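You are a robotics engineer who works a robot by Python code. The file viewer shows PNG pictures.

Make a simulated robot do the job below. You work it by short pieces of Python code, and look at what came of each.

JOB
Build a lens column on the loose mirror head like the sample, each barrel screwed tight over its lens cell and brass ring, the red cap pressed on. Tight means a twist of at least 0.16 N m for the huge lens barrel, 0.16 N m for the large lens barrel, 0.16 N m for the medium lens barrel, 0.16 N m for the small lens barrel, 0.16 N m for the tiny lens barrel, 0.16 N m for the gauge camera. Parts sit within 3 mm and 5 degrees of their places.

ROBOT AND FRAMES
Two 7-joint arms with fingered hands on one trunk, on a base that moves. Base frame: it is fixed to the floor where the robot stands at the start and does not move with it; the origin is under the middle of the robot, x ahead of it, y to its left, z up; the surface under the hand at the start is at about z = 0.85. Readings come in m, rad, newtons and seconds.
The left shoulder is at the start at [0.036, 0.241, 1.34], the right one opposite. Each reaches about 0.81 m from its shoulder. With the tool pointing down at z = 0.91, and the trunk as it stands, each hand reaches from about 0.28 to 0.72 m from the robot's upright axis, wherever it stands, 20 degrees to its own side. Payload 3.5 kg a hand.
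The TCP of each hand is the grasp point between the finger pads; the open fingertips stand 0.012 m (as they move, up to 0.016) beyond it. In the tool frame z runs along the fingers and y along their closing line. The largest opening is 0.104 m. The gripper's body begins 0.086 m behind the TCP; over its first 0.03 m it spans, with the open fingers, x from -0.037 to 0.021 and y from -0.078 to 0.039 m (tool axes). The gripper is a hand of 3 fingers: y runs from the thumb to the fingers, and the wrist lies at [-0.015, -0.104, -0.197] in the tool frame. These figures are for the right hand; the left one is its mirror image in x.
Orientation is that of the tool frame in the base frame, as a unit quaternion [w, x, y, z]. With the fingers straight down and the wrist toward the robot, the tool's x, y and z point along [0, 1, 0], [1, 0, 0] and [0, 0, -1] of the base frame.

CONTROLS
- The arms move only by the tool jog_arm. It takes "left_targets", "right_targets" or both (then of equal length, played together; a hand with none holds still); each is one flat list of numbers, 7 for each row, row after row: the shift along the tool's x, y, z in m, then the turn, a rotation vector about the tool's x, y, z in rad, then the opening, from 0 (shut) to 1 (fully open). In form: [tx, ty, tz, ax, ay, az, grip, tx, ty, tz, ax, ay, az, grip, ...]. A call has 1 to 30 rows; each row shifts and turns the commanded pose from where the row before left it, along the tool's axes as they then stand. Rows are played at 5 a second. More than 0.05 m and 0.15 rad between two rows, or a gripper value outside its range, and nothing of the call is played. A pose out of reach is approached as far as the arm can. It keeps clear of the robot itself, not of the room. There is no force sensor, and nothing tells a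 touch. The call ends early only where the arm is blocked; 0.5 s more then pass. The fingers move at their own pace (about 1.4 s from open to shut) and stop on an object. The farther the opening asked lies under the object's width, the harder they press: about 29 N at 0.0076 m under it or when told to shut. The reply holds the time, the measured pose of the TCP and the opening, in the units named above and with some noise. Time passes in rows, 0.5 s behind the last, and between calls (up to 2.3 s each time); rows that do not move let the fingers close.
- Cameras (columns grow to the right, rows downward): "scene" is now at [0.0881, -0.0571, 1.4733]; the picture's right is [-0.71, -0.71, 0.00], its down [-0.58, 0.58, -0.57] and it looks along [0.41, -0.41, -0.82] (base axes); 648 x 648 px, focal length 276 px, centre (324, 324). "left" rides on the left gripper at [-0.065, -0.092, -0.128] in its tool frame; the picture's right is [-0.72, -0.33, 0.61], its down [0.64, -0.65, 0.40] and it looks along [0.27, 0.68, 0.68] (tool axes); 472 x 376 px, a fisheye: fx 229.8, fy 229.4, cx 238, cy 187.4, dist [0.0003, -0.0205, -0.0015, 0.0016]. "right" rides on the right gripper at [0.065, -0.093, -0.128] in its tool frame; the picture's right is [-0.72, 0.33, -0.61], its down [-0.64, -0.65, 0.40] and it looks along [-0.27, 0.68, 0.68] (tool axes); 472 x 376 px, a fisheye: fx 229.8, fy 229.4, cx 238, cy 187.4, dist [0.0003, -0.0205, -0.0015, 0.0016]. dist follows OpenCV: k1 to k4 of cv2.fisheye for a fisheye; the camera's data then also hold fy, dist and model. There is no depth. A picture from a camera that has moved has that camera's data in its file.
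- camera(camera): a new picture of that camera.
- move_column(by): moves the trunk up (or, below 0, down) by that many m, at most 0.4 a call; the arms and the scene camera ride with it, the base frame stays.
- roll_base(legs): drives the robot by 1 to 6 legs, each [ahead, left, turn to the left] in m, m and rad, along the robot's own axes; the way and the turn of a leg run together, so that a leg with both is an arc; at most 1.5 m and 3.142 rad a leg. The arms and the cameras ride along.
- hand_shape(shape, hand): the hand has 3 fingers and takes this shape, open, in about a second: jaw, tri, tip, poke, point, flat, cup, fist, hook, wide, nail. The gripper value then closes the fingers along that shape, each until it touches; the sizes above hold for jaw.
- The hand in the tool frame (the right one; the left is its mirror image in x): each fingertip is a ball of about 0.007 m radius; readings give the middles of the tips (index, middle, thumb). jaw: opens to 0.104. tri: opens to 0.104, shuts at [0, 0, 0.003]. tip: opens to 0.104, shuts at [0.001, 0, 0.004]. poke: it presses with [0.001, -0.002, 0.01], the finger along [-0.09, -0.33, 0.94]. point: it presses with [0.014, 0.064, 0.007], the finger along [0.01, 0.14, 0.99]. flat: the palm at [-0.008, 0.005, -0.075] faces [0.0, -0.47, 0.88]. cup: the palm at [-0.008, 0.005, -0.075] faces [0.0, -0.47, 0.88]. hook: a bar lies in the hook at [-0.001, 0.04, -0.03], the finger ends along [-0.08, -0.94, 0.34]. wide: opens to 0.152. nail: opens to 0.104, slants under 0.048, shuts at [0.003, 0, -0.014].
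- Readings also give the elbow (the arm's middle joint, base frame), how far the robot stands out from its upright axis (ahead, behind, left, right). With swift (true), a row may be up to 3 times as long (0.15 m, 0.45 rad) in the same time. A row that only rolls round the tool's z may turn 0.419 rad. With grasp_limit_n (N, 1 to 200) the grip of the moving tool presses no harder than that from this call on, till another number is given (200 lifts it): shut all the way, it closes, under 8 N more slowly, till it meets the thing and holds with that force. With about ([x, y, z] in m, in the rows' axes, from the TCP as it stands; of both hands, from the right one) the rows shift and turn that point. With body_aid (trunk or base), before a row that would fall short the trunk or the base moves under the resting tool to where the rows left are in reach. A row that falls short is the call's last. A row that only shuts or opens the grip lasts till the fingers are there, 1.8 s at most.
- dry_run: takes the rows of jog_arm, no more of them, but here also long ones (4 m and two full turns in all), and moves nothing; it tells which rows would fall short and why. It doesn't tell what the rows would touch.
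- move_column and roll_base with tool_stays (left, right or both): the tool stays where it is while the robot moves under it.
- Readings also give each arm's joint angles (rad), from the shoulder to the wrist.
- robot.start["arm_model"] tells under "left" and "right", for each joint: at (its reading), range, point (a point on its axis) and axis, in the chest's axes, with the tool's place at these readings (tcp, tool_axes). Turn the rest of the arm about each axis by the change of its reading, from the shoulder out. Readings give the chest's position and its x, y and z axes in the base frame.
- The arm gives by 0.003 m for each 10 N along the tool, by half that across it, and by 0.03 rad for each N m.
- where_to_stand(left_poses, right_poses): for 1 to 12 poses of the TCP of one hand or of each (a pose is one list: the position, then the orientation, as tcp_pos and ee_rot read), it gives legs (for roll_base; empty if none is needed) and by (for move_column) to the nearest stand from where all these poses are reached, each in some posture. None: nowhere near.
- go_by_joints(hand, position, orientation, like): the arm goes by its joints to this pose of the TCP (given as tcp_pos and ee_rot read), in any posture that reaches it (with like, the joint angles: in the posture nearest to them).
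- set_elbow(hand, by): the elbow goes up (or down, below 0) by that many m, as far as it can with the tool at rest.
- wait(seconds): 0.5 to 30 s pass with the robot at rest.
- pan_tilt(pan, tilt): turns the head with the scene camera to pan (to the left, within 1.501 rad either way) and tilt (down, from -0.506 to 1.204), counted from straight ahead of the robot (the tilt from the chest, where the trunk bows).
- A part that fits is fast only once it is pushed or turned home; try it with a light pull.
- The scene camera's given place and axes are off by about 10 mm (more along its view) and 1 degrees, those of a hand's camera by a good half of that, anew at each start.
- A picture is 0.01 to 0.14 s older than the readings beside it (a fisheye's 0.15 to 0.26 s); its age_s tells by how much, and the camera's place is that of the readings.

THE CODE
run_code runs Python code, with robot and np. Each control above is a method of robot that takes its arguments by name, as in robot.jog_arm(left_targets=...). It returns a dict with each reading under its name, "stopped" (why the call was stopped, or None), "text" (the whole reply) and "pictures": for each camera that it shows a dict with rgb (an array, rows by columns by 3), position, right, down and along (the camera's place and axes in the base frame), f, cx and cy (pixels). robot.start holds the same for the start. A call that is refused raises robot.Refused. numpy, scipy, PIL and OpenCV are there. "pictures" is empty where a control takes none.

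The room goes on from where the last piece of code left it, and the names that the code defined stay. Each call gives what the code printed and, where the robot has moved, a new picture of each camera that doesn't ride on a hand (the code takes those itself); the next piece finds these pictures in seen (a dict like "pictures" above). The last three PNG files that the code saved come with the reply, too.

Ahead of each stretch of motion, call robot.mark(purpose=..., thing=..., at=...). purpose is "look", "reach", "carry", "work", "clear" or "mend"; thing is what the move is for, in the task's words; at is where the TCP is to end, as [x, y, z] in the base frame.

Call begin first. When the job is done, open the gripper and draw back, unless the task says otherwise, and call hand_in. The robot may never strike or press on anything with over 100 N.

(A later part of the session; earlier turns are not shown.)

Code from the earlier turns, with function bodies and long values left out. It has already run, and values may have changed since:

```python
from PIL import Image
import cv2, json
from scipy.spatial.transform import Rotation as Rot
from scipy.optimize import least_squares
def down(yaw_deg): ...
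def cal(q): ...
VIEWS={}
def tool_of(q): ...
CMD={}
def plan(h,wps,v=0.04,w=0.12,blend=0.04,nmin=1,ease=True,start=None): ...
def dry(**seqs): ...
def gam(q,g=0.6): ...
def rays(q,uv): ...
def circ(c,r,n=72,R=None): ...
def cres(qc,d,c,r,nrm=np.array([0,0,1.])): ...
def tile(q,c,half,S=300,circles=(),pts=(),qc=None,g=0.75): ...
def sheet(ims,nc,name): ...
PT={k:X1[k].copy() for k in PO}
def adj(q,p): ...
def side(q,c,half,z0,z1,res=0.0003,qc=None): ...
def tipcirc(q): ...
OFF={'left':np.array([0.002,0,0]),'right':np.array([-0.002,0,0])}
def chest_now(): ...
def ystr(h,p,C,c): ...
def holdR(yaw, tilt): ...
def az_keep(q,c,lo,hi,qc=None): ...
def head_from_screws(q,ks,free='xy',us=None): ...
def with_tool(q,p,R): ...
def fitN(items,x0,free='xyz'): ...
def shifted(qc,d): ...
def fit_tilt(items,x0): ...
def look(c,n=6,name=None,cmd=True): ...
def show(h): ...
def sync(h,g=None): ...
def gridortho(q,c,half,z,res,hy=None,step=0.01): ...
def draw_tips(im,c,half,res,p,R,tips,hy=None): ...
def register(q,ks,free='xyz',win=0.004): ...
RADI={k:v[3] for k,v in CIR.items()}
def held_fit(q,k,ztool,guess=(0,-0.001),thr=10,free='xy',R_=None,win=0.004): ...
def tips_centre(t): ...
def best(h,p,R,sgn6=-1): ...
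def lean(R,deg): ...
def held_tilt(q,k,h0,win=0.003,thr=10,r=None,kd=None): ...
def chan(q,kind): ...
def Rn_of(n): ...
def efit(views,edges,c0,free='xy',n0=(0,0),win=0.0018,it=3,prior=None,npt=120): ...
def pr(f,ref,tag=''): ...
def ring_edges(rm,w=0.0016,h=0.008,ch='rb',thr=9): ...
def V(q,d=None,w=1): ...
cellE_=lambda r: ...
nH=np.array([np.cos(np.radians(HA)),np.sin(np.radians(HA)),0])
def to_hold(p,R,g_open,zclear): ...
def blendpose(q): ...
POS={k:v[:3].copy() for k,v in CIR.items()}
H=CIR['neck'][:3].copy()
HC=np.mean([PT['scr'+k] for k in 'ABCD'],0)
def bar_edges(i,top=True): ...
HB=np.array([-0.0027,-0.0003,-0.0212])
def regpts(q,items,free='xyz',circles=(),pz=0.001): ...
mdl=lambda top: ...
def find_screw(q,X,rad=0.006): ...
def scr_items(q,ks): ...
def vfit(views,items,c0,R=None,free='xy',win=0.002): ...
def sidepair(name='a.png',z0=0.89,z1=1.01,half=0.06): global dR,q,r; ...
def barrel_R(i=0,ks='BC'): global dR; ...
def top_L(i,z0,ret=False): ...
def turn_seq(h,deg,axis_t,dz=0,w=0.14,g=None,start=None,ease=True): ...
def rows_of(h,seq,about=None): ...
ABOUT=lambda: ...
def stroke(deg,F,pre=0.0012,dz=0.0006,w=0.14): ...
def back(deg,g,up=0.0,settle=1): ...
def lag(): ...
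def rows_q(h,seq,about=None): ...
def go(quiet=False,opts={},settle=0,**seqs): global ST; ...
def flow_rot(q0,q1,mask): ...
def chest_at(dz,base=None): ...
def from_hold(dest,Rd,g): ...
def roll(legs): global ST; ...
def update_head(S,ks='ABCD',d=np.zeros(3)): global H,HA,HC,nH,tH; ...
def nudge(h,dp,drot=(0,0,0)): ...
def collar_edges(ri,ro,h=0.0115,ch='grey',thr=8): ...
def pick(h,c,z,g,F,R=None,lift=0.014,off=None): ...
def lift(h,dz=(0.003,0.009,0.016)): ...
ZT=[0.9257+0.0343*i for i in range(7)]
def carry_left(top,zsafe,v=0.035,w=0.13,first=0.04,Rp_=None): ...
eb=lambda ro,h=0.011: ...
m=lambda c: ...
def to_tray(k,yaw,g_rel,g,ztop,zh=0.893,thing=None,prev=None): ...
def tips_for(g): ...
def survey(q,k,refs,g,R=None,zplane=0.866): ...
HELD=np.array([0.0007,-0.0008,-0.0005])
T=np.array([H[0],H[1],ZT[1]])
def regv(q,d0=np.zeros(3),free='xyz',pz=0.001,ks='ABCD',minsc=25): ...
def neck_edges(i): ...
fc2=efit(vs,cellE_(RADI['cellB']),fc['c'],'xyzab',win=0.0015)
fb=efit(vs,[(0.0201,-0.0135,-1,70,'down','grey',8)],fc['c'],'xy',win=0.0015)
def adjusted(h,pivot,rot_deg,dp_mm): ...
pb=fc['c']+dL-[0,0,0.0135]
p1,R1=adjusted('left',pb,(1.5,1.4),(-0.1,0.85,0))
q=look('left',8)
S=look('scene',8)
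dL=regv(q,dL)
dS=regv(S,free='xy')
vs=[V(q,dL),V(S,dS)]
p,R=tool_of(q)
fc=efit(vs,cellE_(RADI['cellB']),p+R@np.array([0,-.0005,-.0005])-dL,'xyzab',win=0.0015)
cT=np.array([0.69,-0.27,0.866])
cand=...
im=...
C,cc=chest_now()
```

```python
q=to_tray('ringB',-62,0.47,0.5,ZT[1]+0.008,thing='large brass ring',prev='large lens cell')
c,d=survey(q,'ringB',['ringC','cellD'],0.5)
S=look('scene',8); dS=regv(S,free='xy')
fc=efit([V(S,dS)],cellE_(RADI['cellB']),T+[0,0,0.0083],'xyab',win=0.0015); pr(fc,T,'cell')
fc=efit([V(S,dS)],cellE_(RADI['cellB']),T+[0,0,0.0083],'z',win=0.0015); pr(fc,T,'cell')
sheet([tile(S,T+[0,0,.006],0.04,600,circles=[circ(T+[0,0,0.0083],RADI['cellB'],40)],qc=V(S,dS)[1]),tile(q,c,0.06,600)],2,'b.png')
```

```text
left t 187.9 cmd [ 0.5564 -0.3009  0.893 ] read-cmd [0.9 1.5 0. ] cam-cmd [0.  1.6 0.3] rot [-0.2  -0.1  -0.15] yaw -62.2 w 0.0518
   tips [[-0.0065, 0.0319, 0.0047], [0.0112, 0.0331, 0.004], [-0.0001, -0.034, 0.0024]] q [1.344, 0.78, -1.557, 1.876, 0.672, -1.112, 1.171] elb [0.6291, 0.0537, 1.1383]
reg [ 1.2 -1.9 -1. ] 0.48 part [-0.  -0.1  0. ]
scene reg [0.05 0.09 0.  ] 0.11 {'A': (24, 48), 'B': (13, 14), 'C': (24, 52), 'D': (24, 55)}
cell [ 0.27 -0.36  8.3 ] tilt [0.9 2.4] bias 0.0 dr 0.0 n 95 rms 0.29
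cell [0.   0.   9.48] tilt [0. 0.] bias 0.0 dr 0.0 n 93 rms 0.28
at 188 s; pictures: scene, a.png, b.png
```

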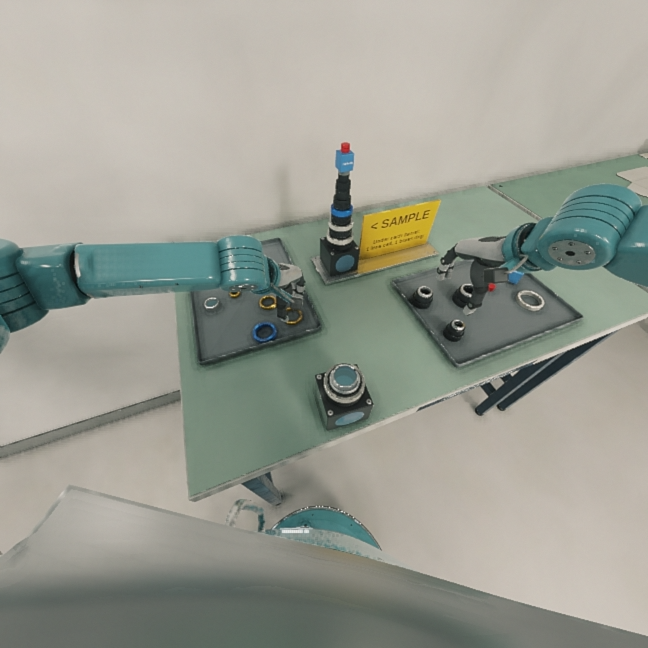

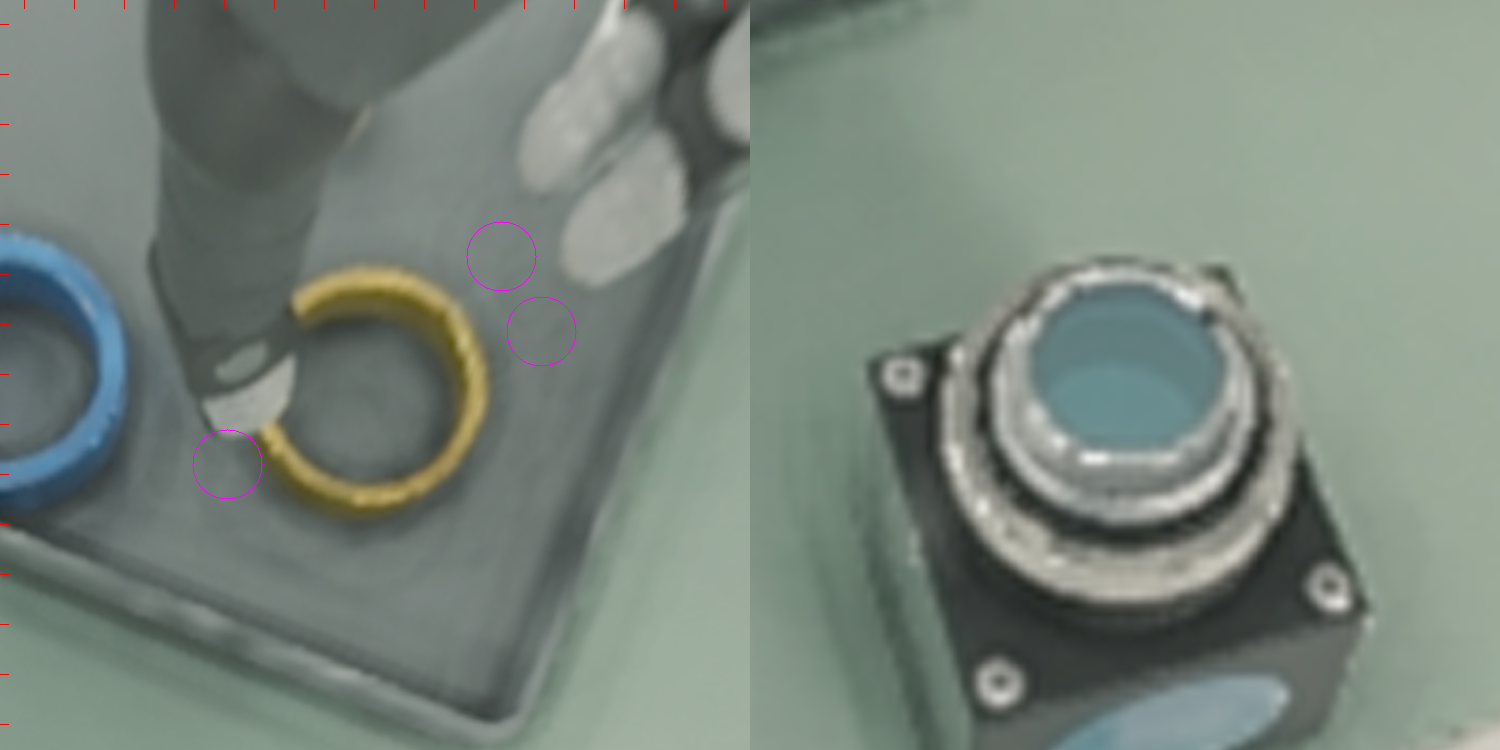

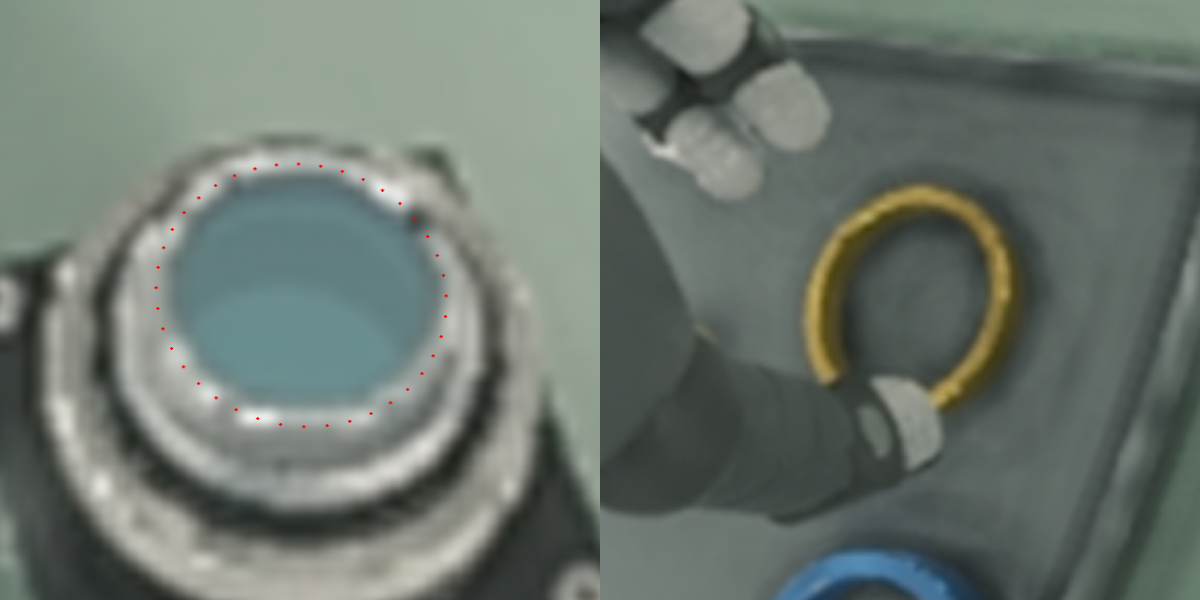

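```python
robot.mark(purpose="reach",thing="large brass ring",at=[float(c[0]),float(c[1]),0.863])
q0=pick('left',c,0.8635+d[2],0.5,5)
d0,e0=register(q0,['ringC','cellD']); print('reg at floor',np.round(d0*1e3,1),e0)
print(held_fit(q0,'ringB',0.0015)[::2],tips_centre(q0['tips']))
Image.fromarray(tile(q0,tool_of(q0)[0],0.045,600)).save('a.png')
```

```text
left t 190.1 cmd [ 0.5576 -0.3029  0.8625] read-cmd [ 1.9 -0.3  3.6] cam-cmd [1.2 1.3 3.6] rot [-0.29 -0.03 -0.41] yaw -62.4 w 0.0432
   tips [[-0.0063, 0.0267, 0.0044], [0.0107, 0.0263, 0.0046], [-0.0003, -0.0314, 0.0026]] q [1.29, 0.754, -1.567, 1.81, 0.621, -1.058, 1.175] elb [0.6228, 0.0495, 1.1229]
reg at floor [-2.9  1.6 -1.1] 0.26
(array([ 0.00165878, -0.00185936,  0.00150005]), 0.24) (array([ 0.0015, -0.0019]), np.float64(0.0296))
at 190 s; pictures: scene, a.png
```

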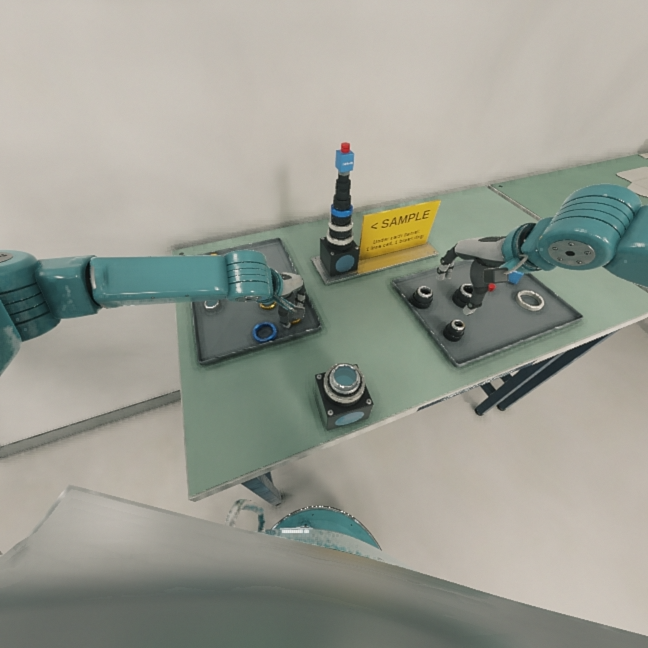

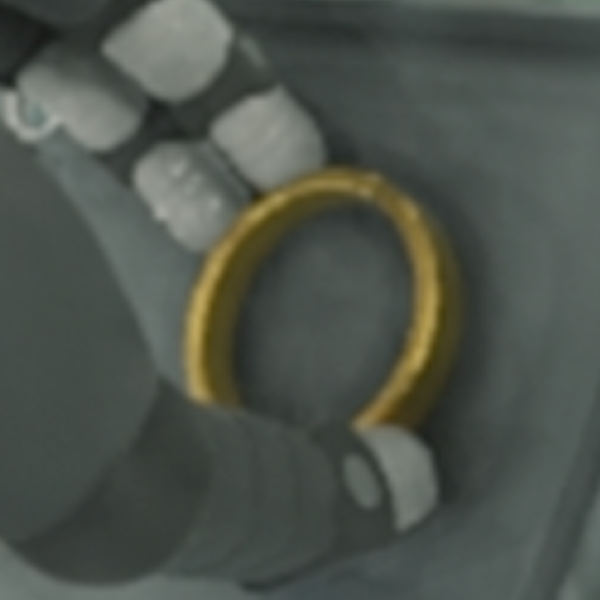

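```python
robot.mark(purpose="carry",thing="large brass ring",at=[float(H[0]),float(H[1]),0.969])
q=lift('left',(0.003,0.006,0.011,0.018))
p,R=tool_of(q)
hf=held_fit(q,'ringB',0.0005); print(hf[::2],len(hf[1]))
for fr in ('xy','xyab','xyzab'):
    f=efit([V(q)],ring_edges(RADI['ringB']),p+R@hf[0],fr,win=0.0015); print(fr,np.round(R.T@(f['c']-p)*1e3,2),f['tilt'],f['n'],f['rms'])
Image.fromarray(tile(q,p,0.045,600,pts=f['pts'][0])).save('a.png')
```

```text
left t 191.4 cmd [ 0.5576 -0.3029  0.8805] read-cmd [ 1.3 -0.6  1.5] cam-cmd [-0.3 -0.   0.3] rot [-0.09  0.01 -0.34] yaw -62.3 w 0.0411
   tips [[-0.0059, 0.0269, 0.0042], [0.0107, 0.0263, 0.0046], [0.0006, -0.0314, 0.0034]] q [1.312, 0.763, -1.55, 1.84, 0.649, -1.093, 1.164] elb [0.6246, 0.0538, 1.1322]
(array([ 0.00102291, -0.0031042 ,  0.00050007]), 0.29) 31
xy [ 1.61 -2.16  0.5 ] [0. 0.] 76 0.39
xyab [ 1.53 -1.73  0.5 ] [2.2 0.3] 109 0.37
xyzab [4.08 2.62 6.86] [-1.6  0. ] 142 0.26
at 191 s; pictures: scene, a.png
```

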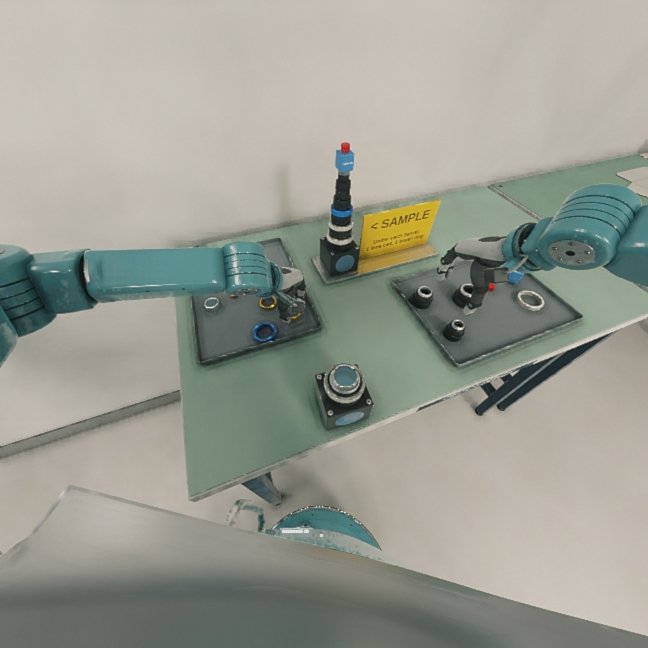

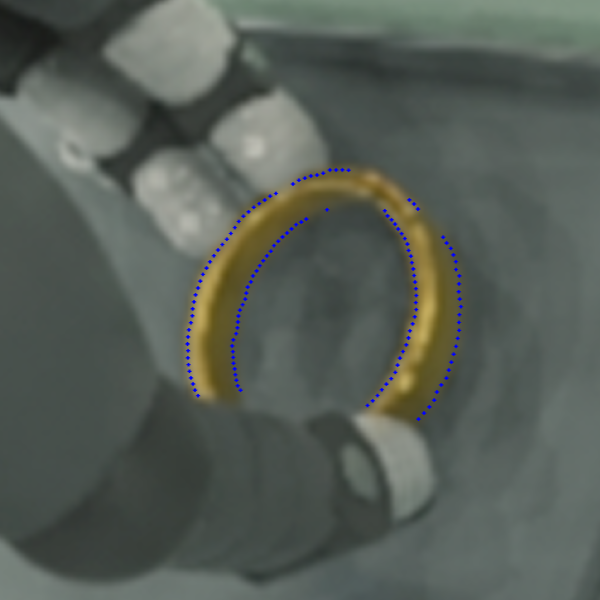

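```python
HELD=np.array([0.0015,-0.002,0.0008])
s=carry_left([H[0],H[1],ZT[1]+0.0195],0.997,v=0.03,w=0.12)
go(left=s,settle=3)
def views():
    global q,S,dL,dS,vs
    q=look('left',8); S=look('scene',8); dL=regv(q); dS=regv(S,free='xy'); vs=[V(q,dL),V(S,dS)]
def ring_check(k,i,rn):
    p,R=tool_of(q); T=np.array([H[0],H[1],ZT[i]]); g0=p+R@HELD-dL
    f=efit(vs,ring_edges(RADI[k]),g0,'xyz',win=0.002); pr(f,T,'ring xyz')
    f=efit(vs,ring_edges(RADI[k]),f['c'],'xyzabe',win=0.0015); pr(f,T,'ring tilt')
    n=np.r_[f['nrm'],1]; print('ring bottom',np.round((f['c']-0.008*n-T)*1e3,2),'in tool',np.round(R.T@(f['c']+dL-p)*1e3,1))
    for v,nm in zip(vs,'LS'): pr(efit([v],ring_edges(RADI[k]),f['c'],'xye',n0=f['nrm'],win=0.0015),T,' only '+nm)
    ck='cell'+k[-1]
    sheet([tile(v[0],T+[0,0,.008],0.04,700,circles=[circ(T+[0,0,.0083],RADI[ck],40),circ(T-[0,0,.005],0.0277-0.00375*i,40)],pts=pt,qc=v[1]) for v,pt in zip(vs,f['pts'])],2,'a.png'); return f
views(); f=ring_check('ringB',1,0)
```

```text
left t 196.1 cmd [ 0.3294 -0.2335  0.9803] read-cmd [1.3 0.2 1.9] cam-cmd [-0.3  0.2  0.1] rot [-0.21  0.05 -0.06] yaw -160.1 w 0.0414
   tips [[-0.0059, 0.0269, 0.0042], [0.0099, 0.0262, 0.0042], [0.0006, -0.0314, 0.0034]] q [1.531, 0.614, -1.525, 2.056, 1.716, -1.0, -0.482] elb [0.6182, -0.0011, 1.1777]
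left reg [-0.46  0.54  0.38] 0.18 {'A': (24, 71), 'B': (0, 2), 'C': (6, 11), 'D': (24, 68)}
scene reg [0.13 0.1  0.  ] 0.11 {'A': (24, 50), 'B': (4, 4), 'C': (24, 47), 'D': (24, 51)}
ring xyz [-0.36 -1.85 16.62] tilt [0. 0.] bias 0.0 dr 0.0 n 274 rms 0.32
ring tilt [-0.29 -1.78 16.86] tilt [ 0.9 -1.5] bias -0.13 dr 0.0 n 283 rms 0.26
ring bottom [-0.41 -1.57  8.86] in tool [ 2.4 -0.9  3. ]
 only L [-0.92 -1.61 16.86] tilt [ 0.9 -1.5] bias -0.56 dr 0.0 n 122 rms 0.33
 only S [-0.16 -1.92 16.86] tilt [ 0.9 -1.5] bias -0.07 dr 0.0 n 191 rms 0.19
at 196 s; pictures: scene, a.png
```

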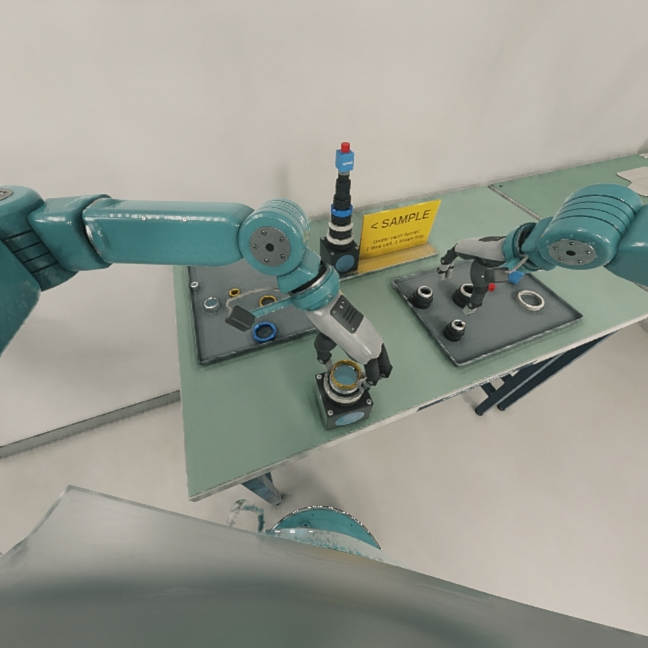

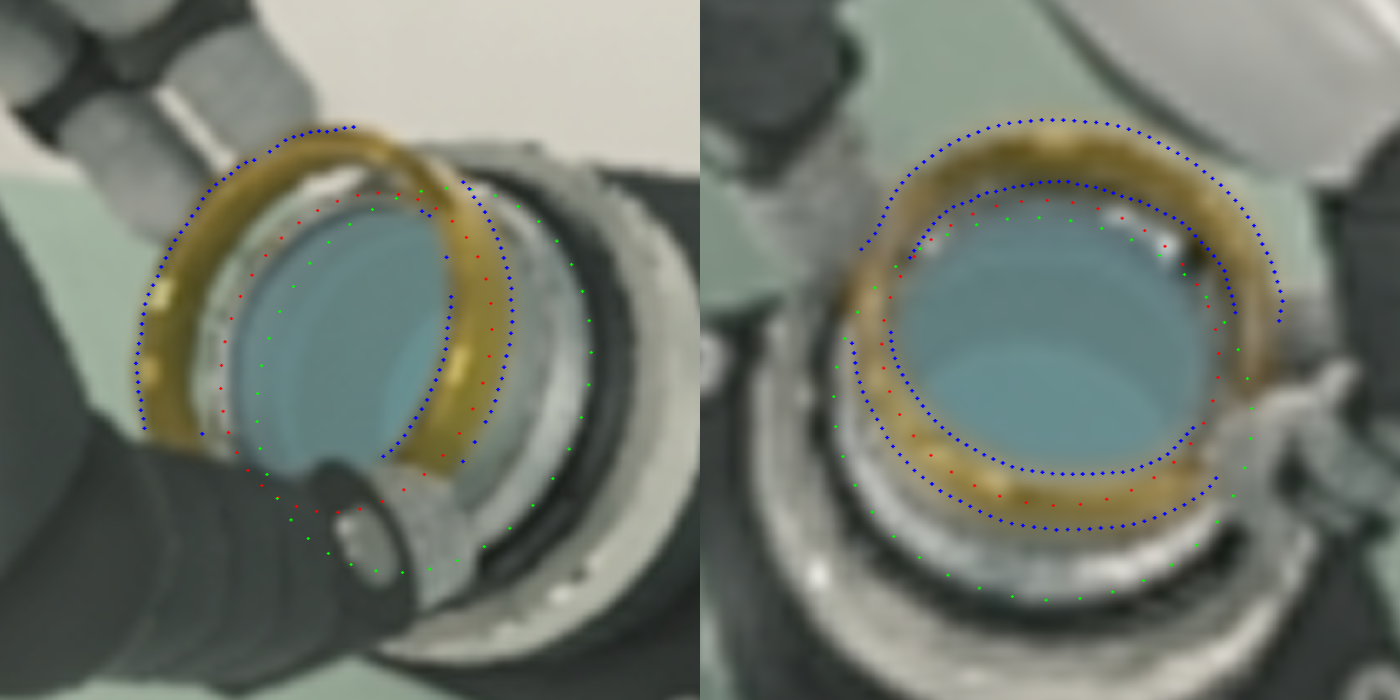

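```python
for v,nm in zip(vs,'LS'):
    fc=efit([v],[(0.0176,0,110,181,'up','grey',8)],T+[0,0,.0083],'xy',win=0.0012); pr(fc,T,'cell inner '+nm)
fc=efit(vs,[(0.0176,0,110,181,'up','grey',8)],T+[0,0,.0083],'xyz',win=0.0012); pr(fc,T,'cell inner LS')
fc=efit(vs,[(RADI['cellB'],0,110,181,'ridge','grey',8)],T+[0,0,.0083],'xyz',win=0.0012); pr(fc,T,'cell ridge LS')
fn=efit(vs,neck_edges(1)[1:],T,'xyz',win=0.0015); pr(fn,T,'neck')
sheet([tile(v[0],T+[0,0,.008],0.035,800,circles=[circ(T+[0,0,.0083],0.0176,40),circ(T+[0,0,.0083],0.0201,40)],qc=v[1],g=0.9) for v in vs],2,'a.png')
```

```text
cell inner L [-0.04 -0.26  8.3 ] tilt [0. 0.] bias 0.0 dr 0.0 n 41 rms 0.11
cell inner S [-0.37 -0.11  8.3 ] tilt [0. 0.] bias 0.0 dr 0.0 n 14 rms 0.13
cell inner LS [-0.19 -0.41  8.06] tilt [0. 0.] bias 0.0 dr 0.0 n 55 rms 0.13
cell ridge LS [-0.3  -0.41  7.84] tilt [0. 0.] bias 0.0 dr 0.0 n 32 rms 0.17
neck [-0.08 -0.43 -0.24] tilt [0. 0.] bias 0.0 dr 0.0 n 73 rms 0.12
at 196 s; pictures: a.png
```

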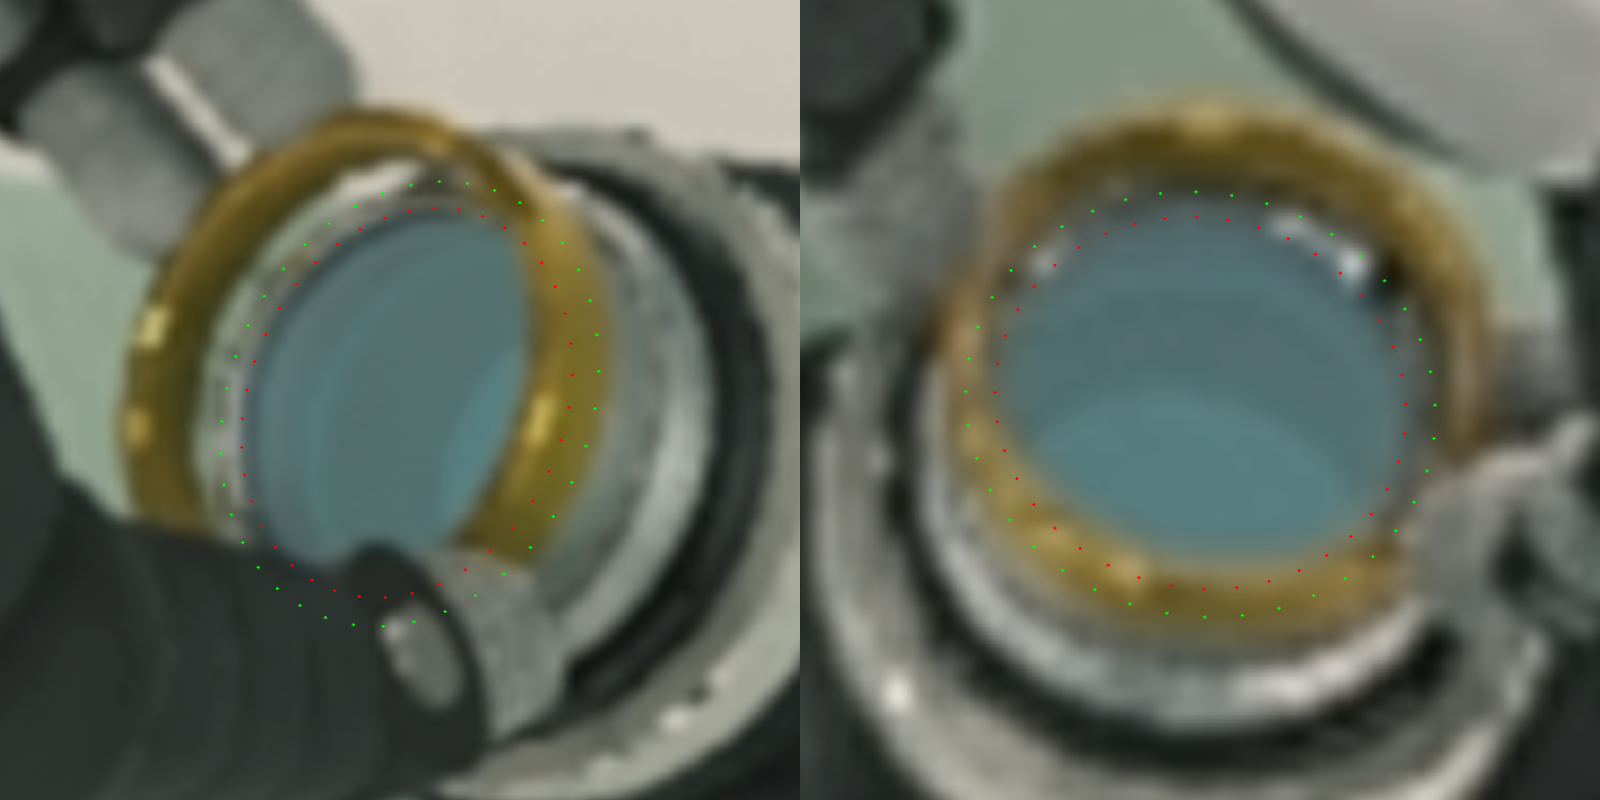

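```python
p1,R1=adjusted('left',f['c']+dL-[0,0,0.008],(-0.9,-0.5),(0.25,1.2,0.3))
go(left=[(p1,R1,0.0),(p1-[0,0,0.001],R1,0.0),(p1-[0,0,0.003],R1,0.0),(p1-[0,0,0.006],R1,0.0),(p1-[0,0,0.0085],R1,0.0)],settle=2)
HELD=np.array([0.0024,-0.0009,0.003])
views(); f=ring_check('ringB',1,0)
```

```text
left t 197.8 cmd [ 0.3296 -0.2321  0.9721] read-cmd [1.2 0.4 0.4] cam-cmd [ 0.3 -0.3  0.3] rot [ 0.09 -0.18 -0.18] yaw -160.2 w 0.04
   tips [[-0.0059, 0.0269, 0.0042], [0.0099, 0.0262, 0.0042], [0.0013, -0.0306, 0.0033]] q [1.518, 0.618, -1.541, 2.07, 1.674, -0.986, -0.471] elb [0.6173, -0.0002, 1.1712]
left reg [-1.    0.23  0.35] 0.15 {'A': (24, 83), 'B': (0, 1), 'C': (5, 12), 'D': (24, 65)}
scene reg [0.02 0.1  0.  ] 0.11 {'A': (24, 47), 'B': (8, 1), 'C': (24, 51), 'D': (24, 51)}
ring xyz [ 0.62 -1.04  8.66] tilt [0. 0.] bias 0.0 dr 0.0 n 261 rms 0.33
ring tilt [ 0.62 -0.8   9.05] tilt [-0.6 -0.1] bias -0.13 dr 0.0 n 270 rms 0.26
ring bottom [ 0.69 -0.79  1.05] in tool [ 3.1 -0.9  2.7]
 only L [ 0.34 -0.56  9.05] tilt [-0.6 -0.1] bias -0.25 dr 0.0 n 95 rms 0.28
 only S [ 0.67 -1.07  9.05] tilt [-0.6 -0.1] bias -0.1 dr 0.0 n 181 rms 0.22
at 198 s; pictures: scene, a.png
```

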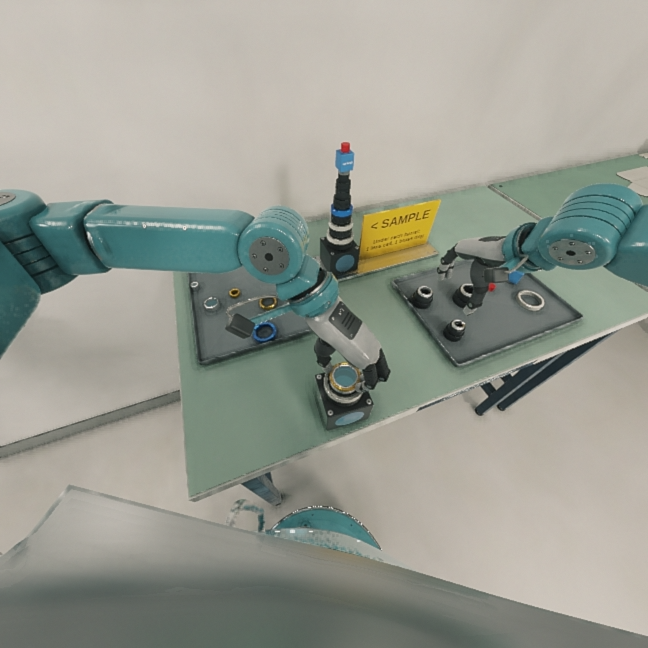

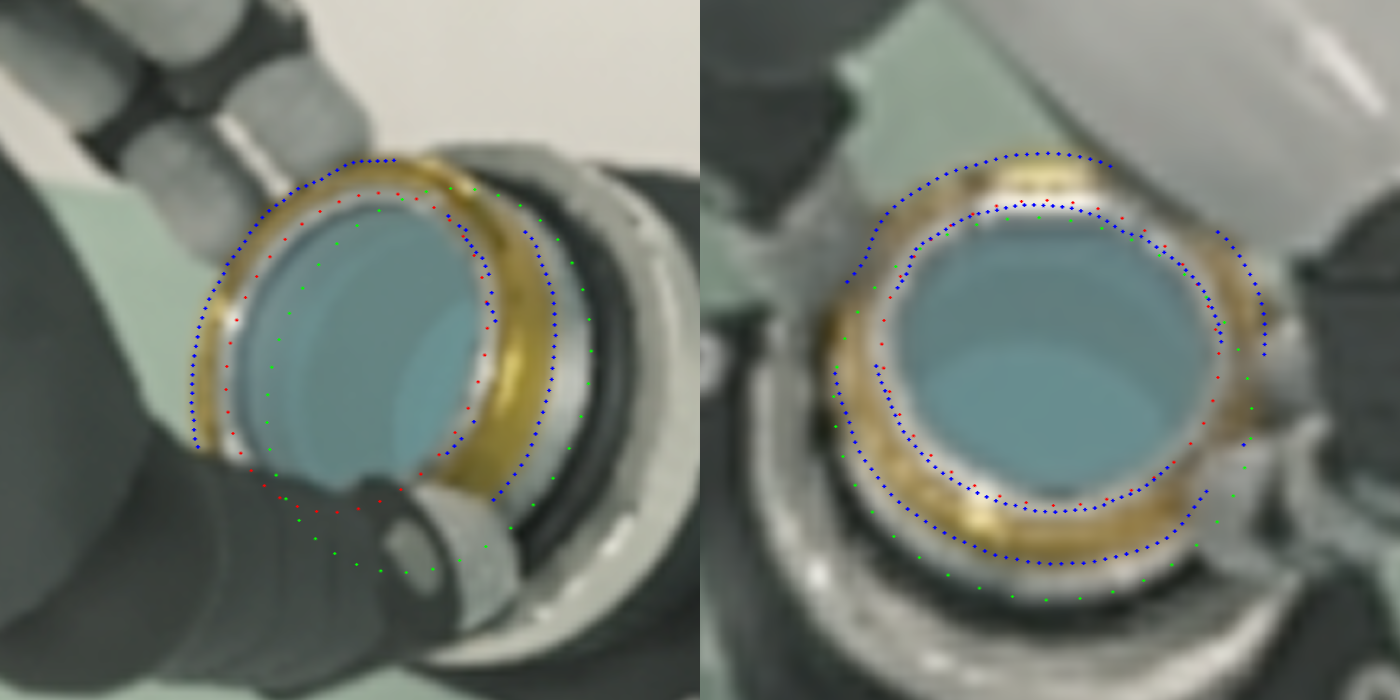

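```python
C,cc=chest_now()
print(' '*6,''.join('%-9d'%y for y in range(-270,180,90)))
for i in range(1,6): print('head %d'%i,ystr('right',np.r_[H[:2],ZT[i]+0.013],C,cc))
for k in ['barB','barC','barD','white2','cap','cam','barE']: print('%-6s'%k,ystr('right',np.r_[POS[k][:2],0.8725],C,cc))
for y in (-90,-60,-30,0,60,120,150,170,190): print(y,best('right',np.r_[H[:2],ZT[1]+0.013],down(y)))
RH=holdR(-22.5-90,22); PH=np.array([HC[0],HC[1],0.888])+0.016*nH
p,R,_=CMD['left']
sL=to_hold(p,R,0.55,ZT[1]+0.04); dry(left=sL)
print(best('left',PH,RH))
```

```text
-270     -180     -90      0        90       
head 1 #############################################
head 2 #############################################
head 3 #############################################
head 4 #############################################
head 5 #############################################
barB   ...............#############.................
barC   ...............##############................
barD   .........#########################...........
white2 .................######......................
cap    ...................###.......................
cam    .............................................
barE   .............................................
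-90 (array([ 1.93, -0.15, -1.88,  1.98,  1.39, -1.75,  2.71]), np.float64(0.25), array([ 0.3 , -0.17,  0.09]), array([ 0.21,  0.07, -0.02]))
-60 (array([ 1.92,  0.  , -1.89,  2.19,  1.09, -1.61,  2.33]), np.float64(0.32), array([ 0.31, -0.21,  0.09]), array([ 0.2 ,  0.02, -0.03]))
-30 (array([ 1.92,  0.2 , -1.93,  2.31,  0.86, -1.31,  1.86]), np.float64(0.2), array([ 0.31, -0.27,  0.09]), array([ 0.22, -0.04, -0.02]))
0 (array([ 1.95,  0.37, -2.  ,  2.28,  0.87, -0.85,  1.29]), np.float64(0.23), array([ 0.29, -0.32,  0.1 ]), array([ 0.26, -0.07, -0.02]))
60 (array([ 1.86,  0.38, -1.92,  1.89,  2.11, -0.74, -0.8 ]), np.float64(0.62), array([ 0.3 , -0.33,  0.07]), array([ 0.37, -0.07, -0.01]))
120 (array([ 1.68,  0.07, -1.72,  1.43,  2.23, -1.53, -1.76]), np.float64(0.48), array([ 0.32, -0.23,  0.03]), array([ 0.41,  0.03, -0.  ]))
150 (array([ 1.78, -0.11, -1.85,  1.32,  2.25, -1.71, -2.22]), np.float64(0.3), array([ 0.31, -0.18,  0.05]), array([ 0.4 ,  0.08, -0.  ]))
170 (array([ 1.81, -0.19, -1.88,  1.32,  2.17, -1.8 , -2.48]), np.float64(0.21), array([ 0.3 , -0.16,  0.06]), array([ 0.37,  0.11, -0.01]))
190 (array([ 1.86, -0.25, -1.92,  1.38,  2.08, -1.82, -2.73]), np.float64(0.16), array([ 0.3 , -0.14,  0.07]), array([ 0.34,  0.12, -0.01]))
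20 rows: every row is in reach
(array([ 0.73,  0.51, -0.95,  1.38,  2.08, -1.22, -0.26]), np.float64(0.78), array([ 0.22,  0.37, -0.19]), array([ 0.45,  0.22, -0.22]))
at 198 s; pictures: scene
```

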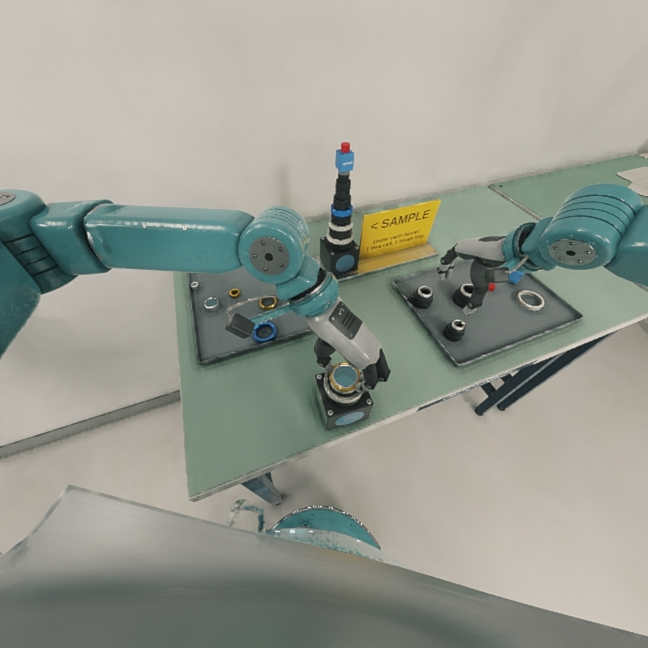

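```python
Rb=down(-20); pb=POS['barB']-Rb@OFF['right']
sR=plan('right',[([pb[0],pb[1],0.94],Rb,0.6),([pb[0],pb[1],0.912],Rb,0.6)],v=0.03,blend=0.03)
sR=[tuple(CMD['right'])]*(len(sL)-len(sR)-1)+sR
dry(left=sL[1:],right=sR)
robot.mark(purpose="clear",thing="large brass ring",at=[float(v) for v in CMD['left'][0]])
go(left=sL[:1],quiet=True)
robot.mark(purpose="reach",thing="mirror head and large lens barrel",at=[float(v) for v in PH])
go(left=sL[1:],right=sR,settle=3)
q=look('left',6); r=look('right',6); S=look('scene',6)
sheet([cv2.resize(gam(q)['rgb'],(944,752),interpolation=cv2.INTER_CUBIC),cv2.resize(gam(r)['rgb'],(944,752),interpolation=cv2.INTER_CUBIC)],2,'a.png')
Image.fromarray(tile(S,H,0.1,700,circles=tipcirc(q))).save('b.png')
```

```text
19 rows: every row is in reach
left t 203.6 cmd [ 0.3461 -0.2413  0.888 ] read-cmd [0.9 0.8 0.5] cam-cmd [ 2.4  1.1 -0.2] rot [-0.11 -0.26  0.  ] yaw -112.5 w 0.1012
   tips [[-0.0061, 0.0592, 0.0028], [0.0107, 0.0589, 0.0039], [-0.0001, -0.0598, 0.0013]] q [1.007, 0.611, -1.419, 1.375, 2.473, -1.019, -0.461] elb [0.587, 0.0389, 1.0547]
right t 203.6 cmd [ 0.3111 -0.6398  0.912 ] read-cmd [ 1.3 -0.7 -0.3] cam-cmd [-0.5 -1.3 -1.3] rot [-0.14 -0.19 -0.34] yaw -20.3 w 0.0633
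   tips [[0.0054, 0.0384, 0.0042], [-0.0111, 0.038, 0.0038], [0.0, -0.0395, 0.0022]] q [1.454, 0.569, -1.508, 0.955, 1.634, -0.771, -0.305] elb [-0.0101, -0.4452, 1.1551]
at 204 s; pictures: scene, a.png, b.png
```

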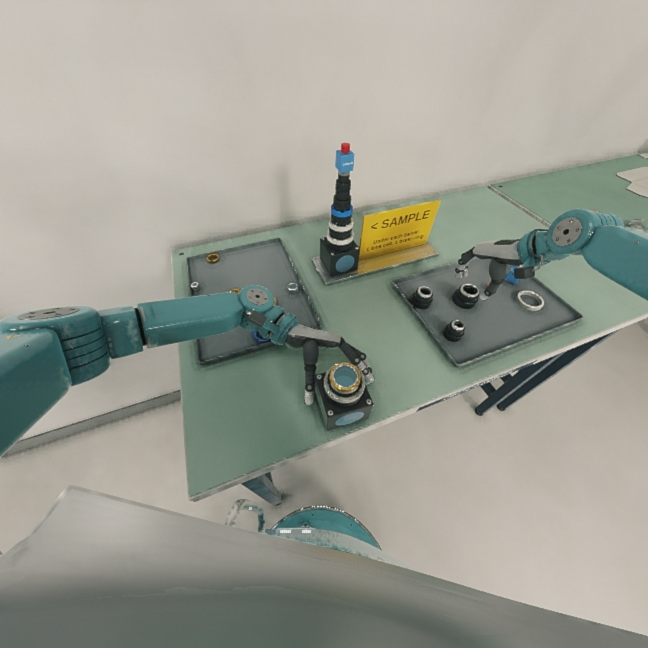

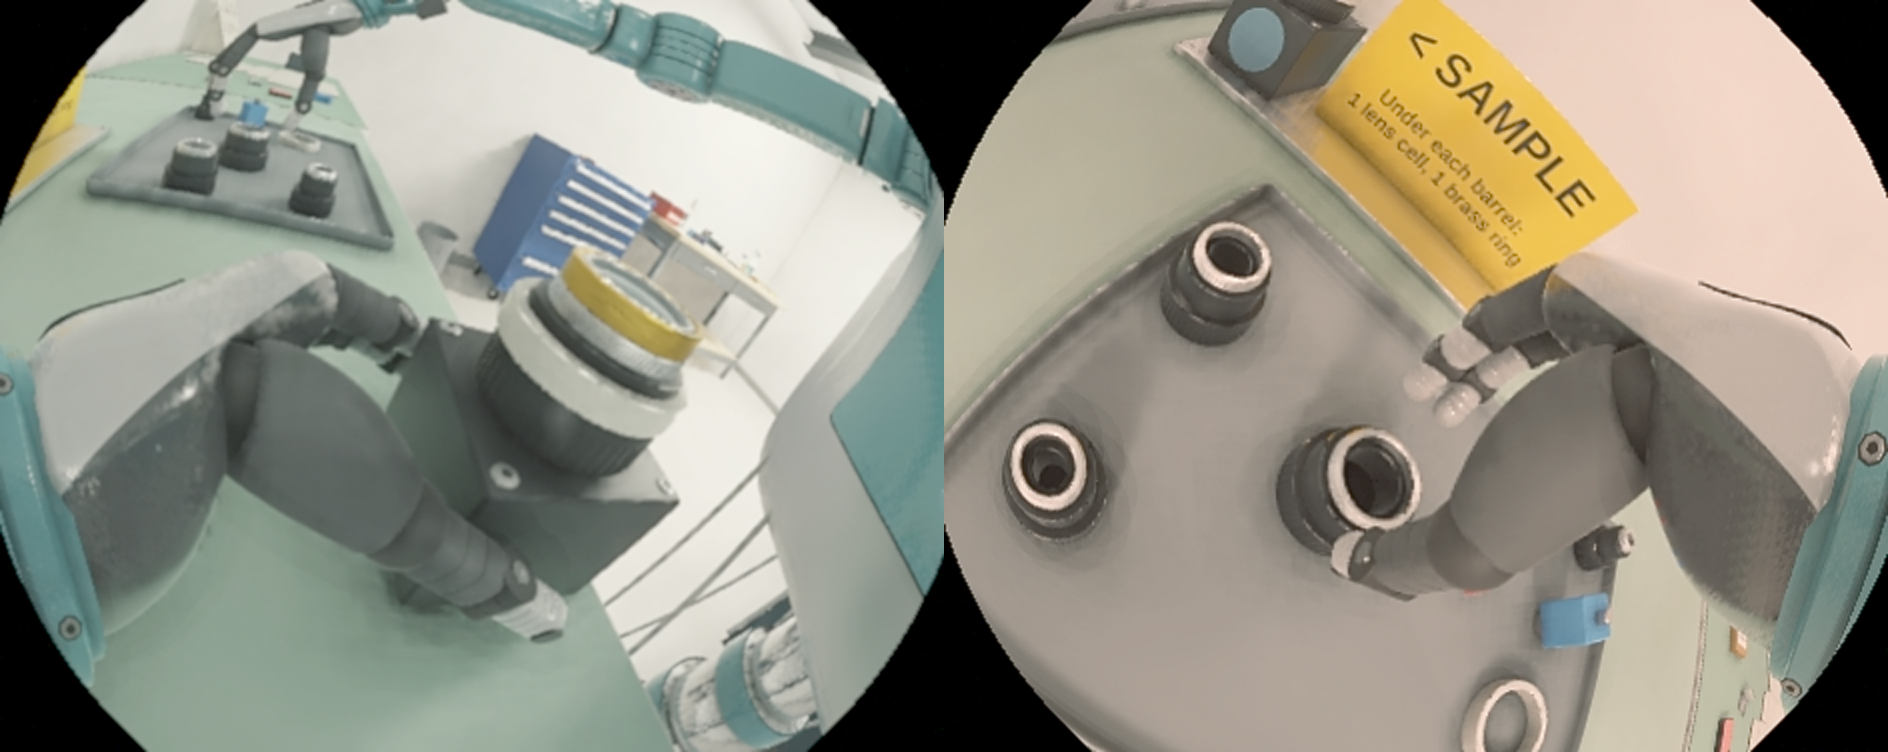

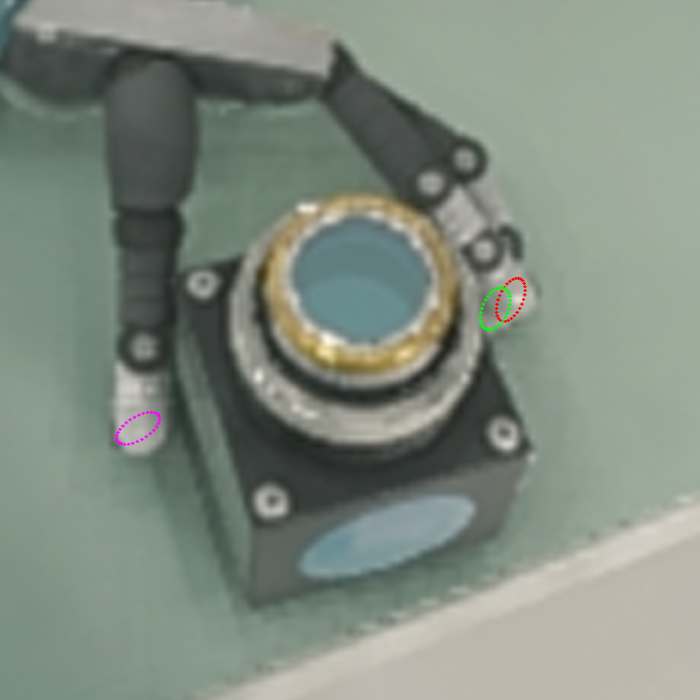

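```python
dL=regv(q,minsc=15)
p,R,_=CMD['left']; print('head in tool',np.round(R.T@(HC+dL-p)*1e3,1))
def bar_survey(r,k,refs):
    qc=cal(r); it=[]
    for kk in refs+[k]:
        i='ABCDE'.index(kk[-1]); f=efit([V(r)],bar_edges(i)[:1],POS[kk],'xy',win=0.003); pr(f,POS[kk],kk); it.append((kk,i,rays(r,f['pts'][0])))
    fn=lambda d:np.concatenate([cres(qc,D,POS[kk]+d,0.0206-0.00375*i) for kk,i,D in it])
    s=least_squares(fn,np.zeros(3),loss='cauchy',f_scale=.35,x_scale=1e-3); d=s.x; print('reg',np.round(d*1e3,1),np.sqrt(np.mean(s.fun**2)).round(2))
    f=efit([V(r)],bar_edges(i)[:1],POS[k]+d,'xy',win=0.002); pr(f,POS[k],k); return f['c'],d
cb,db=bar_survey(r,'barB',['barC','barD'])
f=efit([V(r)],bar_edges(1),cb,'xyz',win=0.002); pr(f,POS['barB'],'with skirt')
sheet([tile(r,cb-[0,0,.02],0.05,600,circles=[circ(cb,0.01685,40),circ(cb-[0,0,.039],0.02685,40)]),side(q,H,0.06,0.89,1.01,0.0002,qc=V(q,dL)[1])],2,'a.png')
```

```text
left reg [ 1.2  -0.24  0.09] 0.42 {'A': (24, 43), 'B': (16, 46), 'C': (0, 2), 'D': (15, 25)}
head in tool [-36.6  -1.4   1.1]
barC [-0.34  0.21  0.  ] tilt [0. 0.] bias 0.0 dr 0.0 n 120 rms 0.21
barD [-1.56  0.42  0.  ] tilt [0. 0.] bias 0.0 dr 0.0 n 116 rms 0.2
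barB [-0.82 -0.9   0.  ] tilt [0. 0.] bias 0.0 dr 0.0 n 116 rms 0.26
reg [-1.8  0.2  1.5] 0.33
barB [-1.43  0.02  1.54] tilt [0. 0.] bias 0.0 dr 0.0 n 117 rms 0.31
with skirt [-1.91  0.69  2.26] tilt [0. 0.] bias 0.0 dr 0.0 n 148 rms 0.32
at 204 s; pictures: a.png
```

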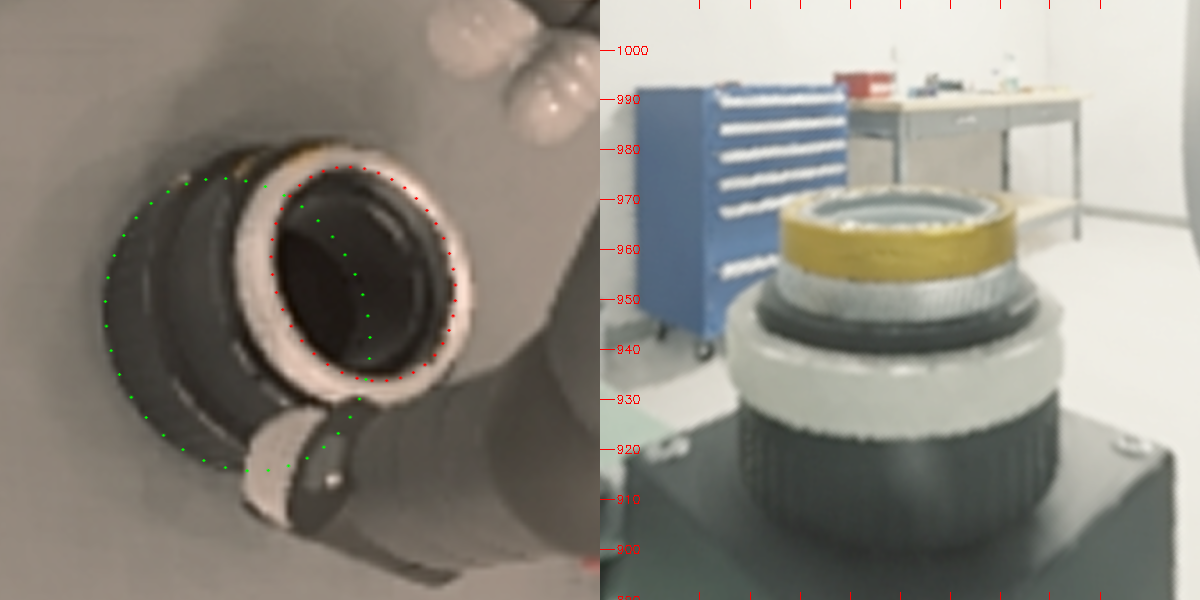

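```python
p,R,_=CMD['left']; pl=p+R@np.array([0,-0.0014,0])
pr_,Rr,_=CMD['right']; pg=cb-Rr@np.array([-0.0027,0,0]); pg[2]=0.8725+db[2]
sR=plan('right',[(pg+[0,0,0.028],Rr,0.6),(pg,Rr,0.6)],v=0.011,blend=0.005)
sL=[(pl,R,1.0)]+[(pl,R,0.0)]*(len(sR)-1)
robot.mark(purpose="reach",thing="mirror head and large lens barrel",at=[float(v) for v in pg])
go(left=sL,right=sR,opts=dict(grasp_limit_n=25),quiet=True)
go(right=[(pg,Rr,0.0)],opts=dict(grasp_limit_n=14),settle=2); show('left')
r=look('right',6); q=look('left',6); S=look('scene',6)
p,R,_=CMD['right']
f=efit([V(r)],bar_edges(1)[:1],p+R@HB,'xy',win=0.003); print('in tool',np.round(R.T@(f['c']-p)*1e3,1),tips_centre(r['tips']))
update_head(S)
sheet([tile(r,p,0.06,600,pts=f['pts'][0]),tile(S,H,0.1,600)],2,'a.png')
```

```text
right t 206.6 cmd [ 0.3099 -0.6392  0.874 ] read-cmd [ 1.4 -0.3 -0.9] cam-cmd [-0.  -1.7  0.1] rot [-0.05 -0.27 -0.3 ] yaw -20.3 w 0.0458
   tips [[0.0056, 0.0304, 0.0038], [-0.0115, 0.0297, 0.0036], [0.0003, -0.0333, 0.003]] q [1.377, 0.532, -1.485, 0.878, 1.641, -0.723, -0.375] elb [-0.0027, -0.4401, 1.1367]
left t 206.6 cmd [ 0.3466 -0.24    0.888 ] read-cmd [ 1.4 -0.2  0.1] cam-cmd [0.3 1.2 0. ] rot [-0.31 -0.2   0.16] yaw -112.3 w 0.087
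   tips [[-0.0065, 0.0483, 0.0045], [0.0109, 0.0466, 0.0037], [0.0, -0.0459, 0.0051]] q [1.004, 0.614, -1.419, 1.381, 2.471, -1.018, -0.463] elb [0.5883, 0.0423, 1.0544]
in tool [ -2.9  -0.9 -21.2] (array([-0.0017, -0.0011]), np.float64(0.0323))
head [ 0.3328 -0.2337  0.9215] yaw -25.3 ['A', 'B', 'C', 'D'] res 1.22
at 207 s; pictures: scene, a.png
```

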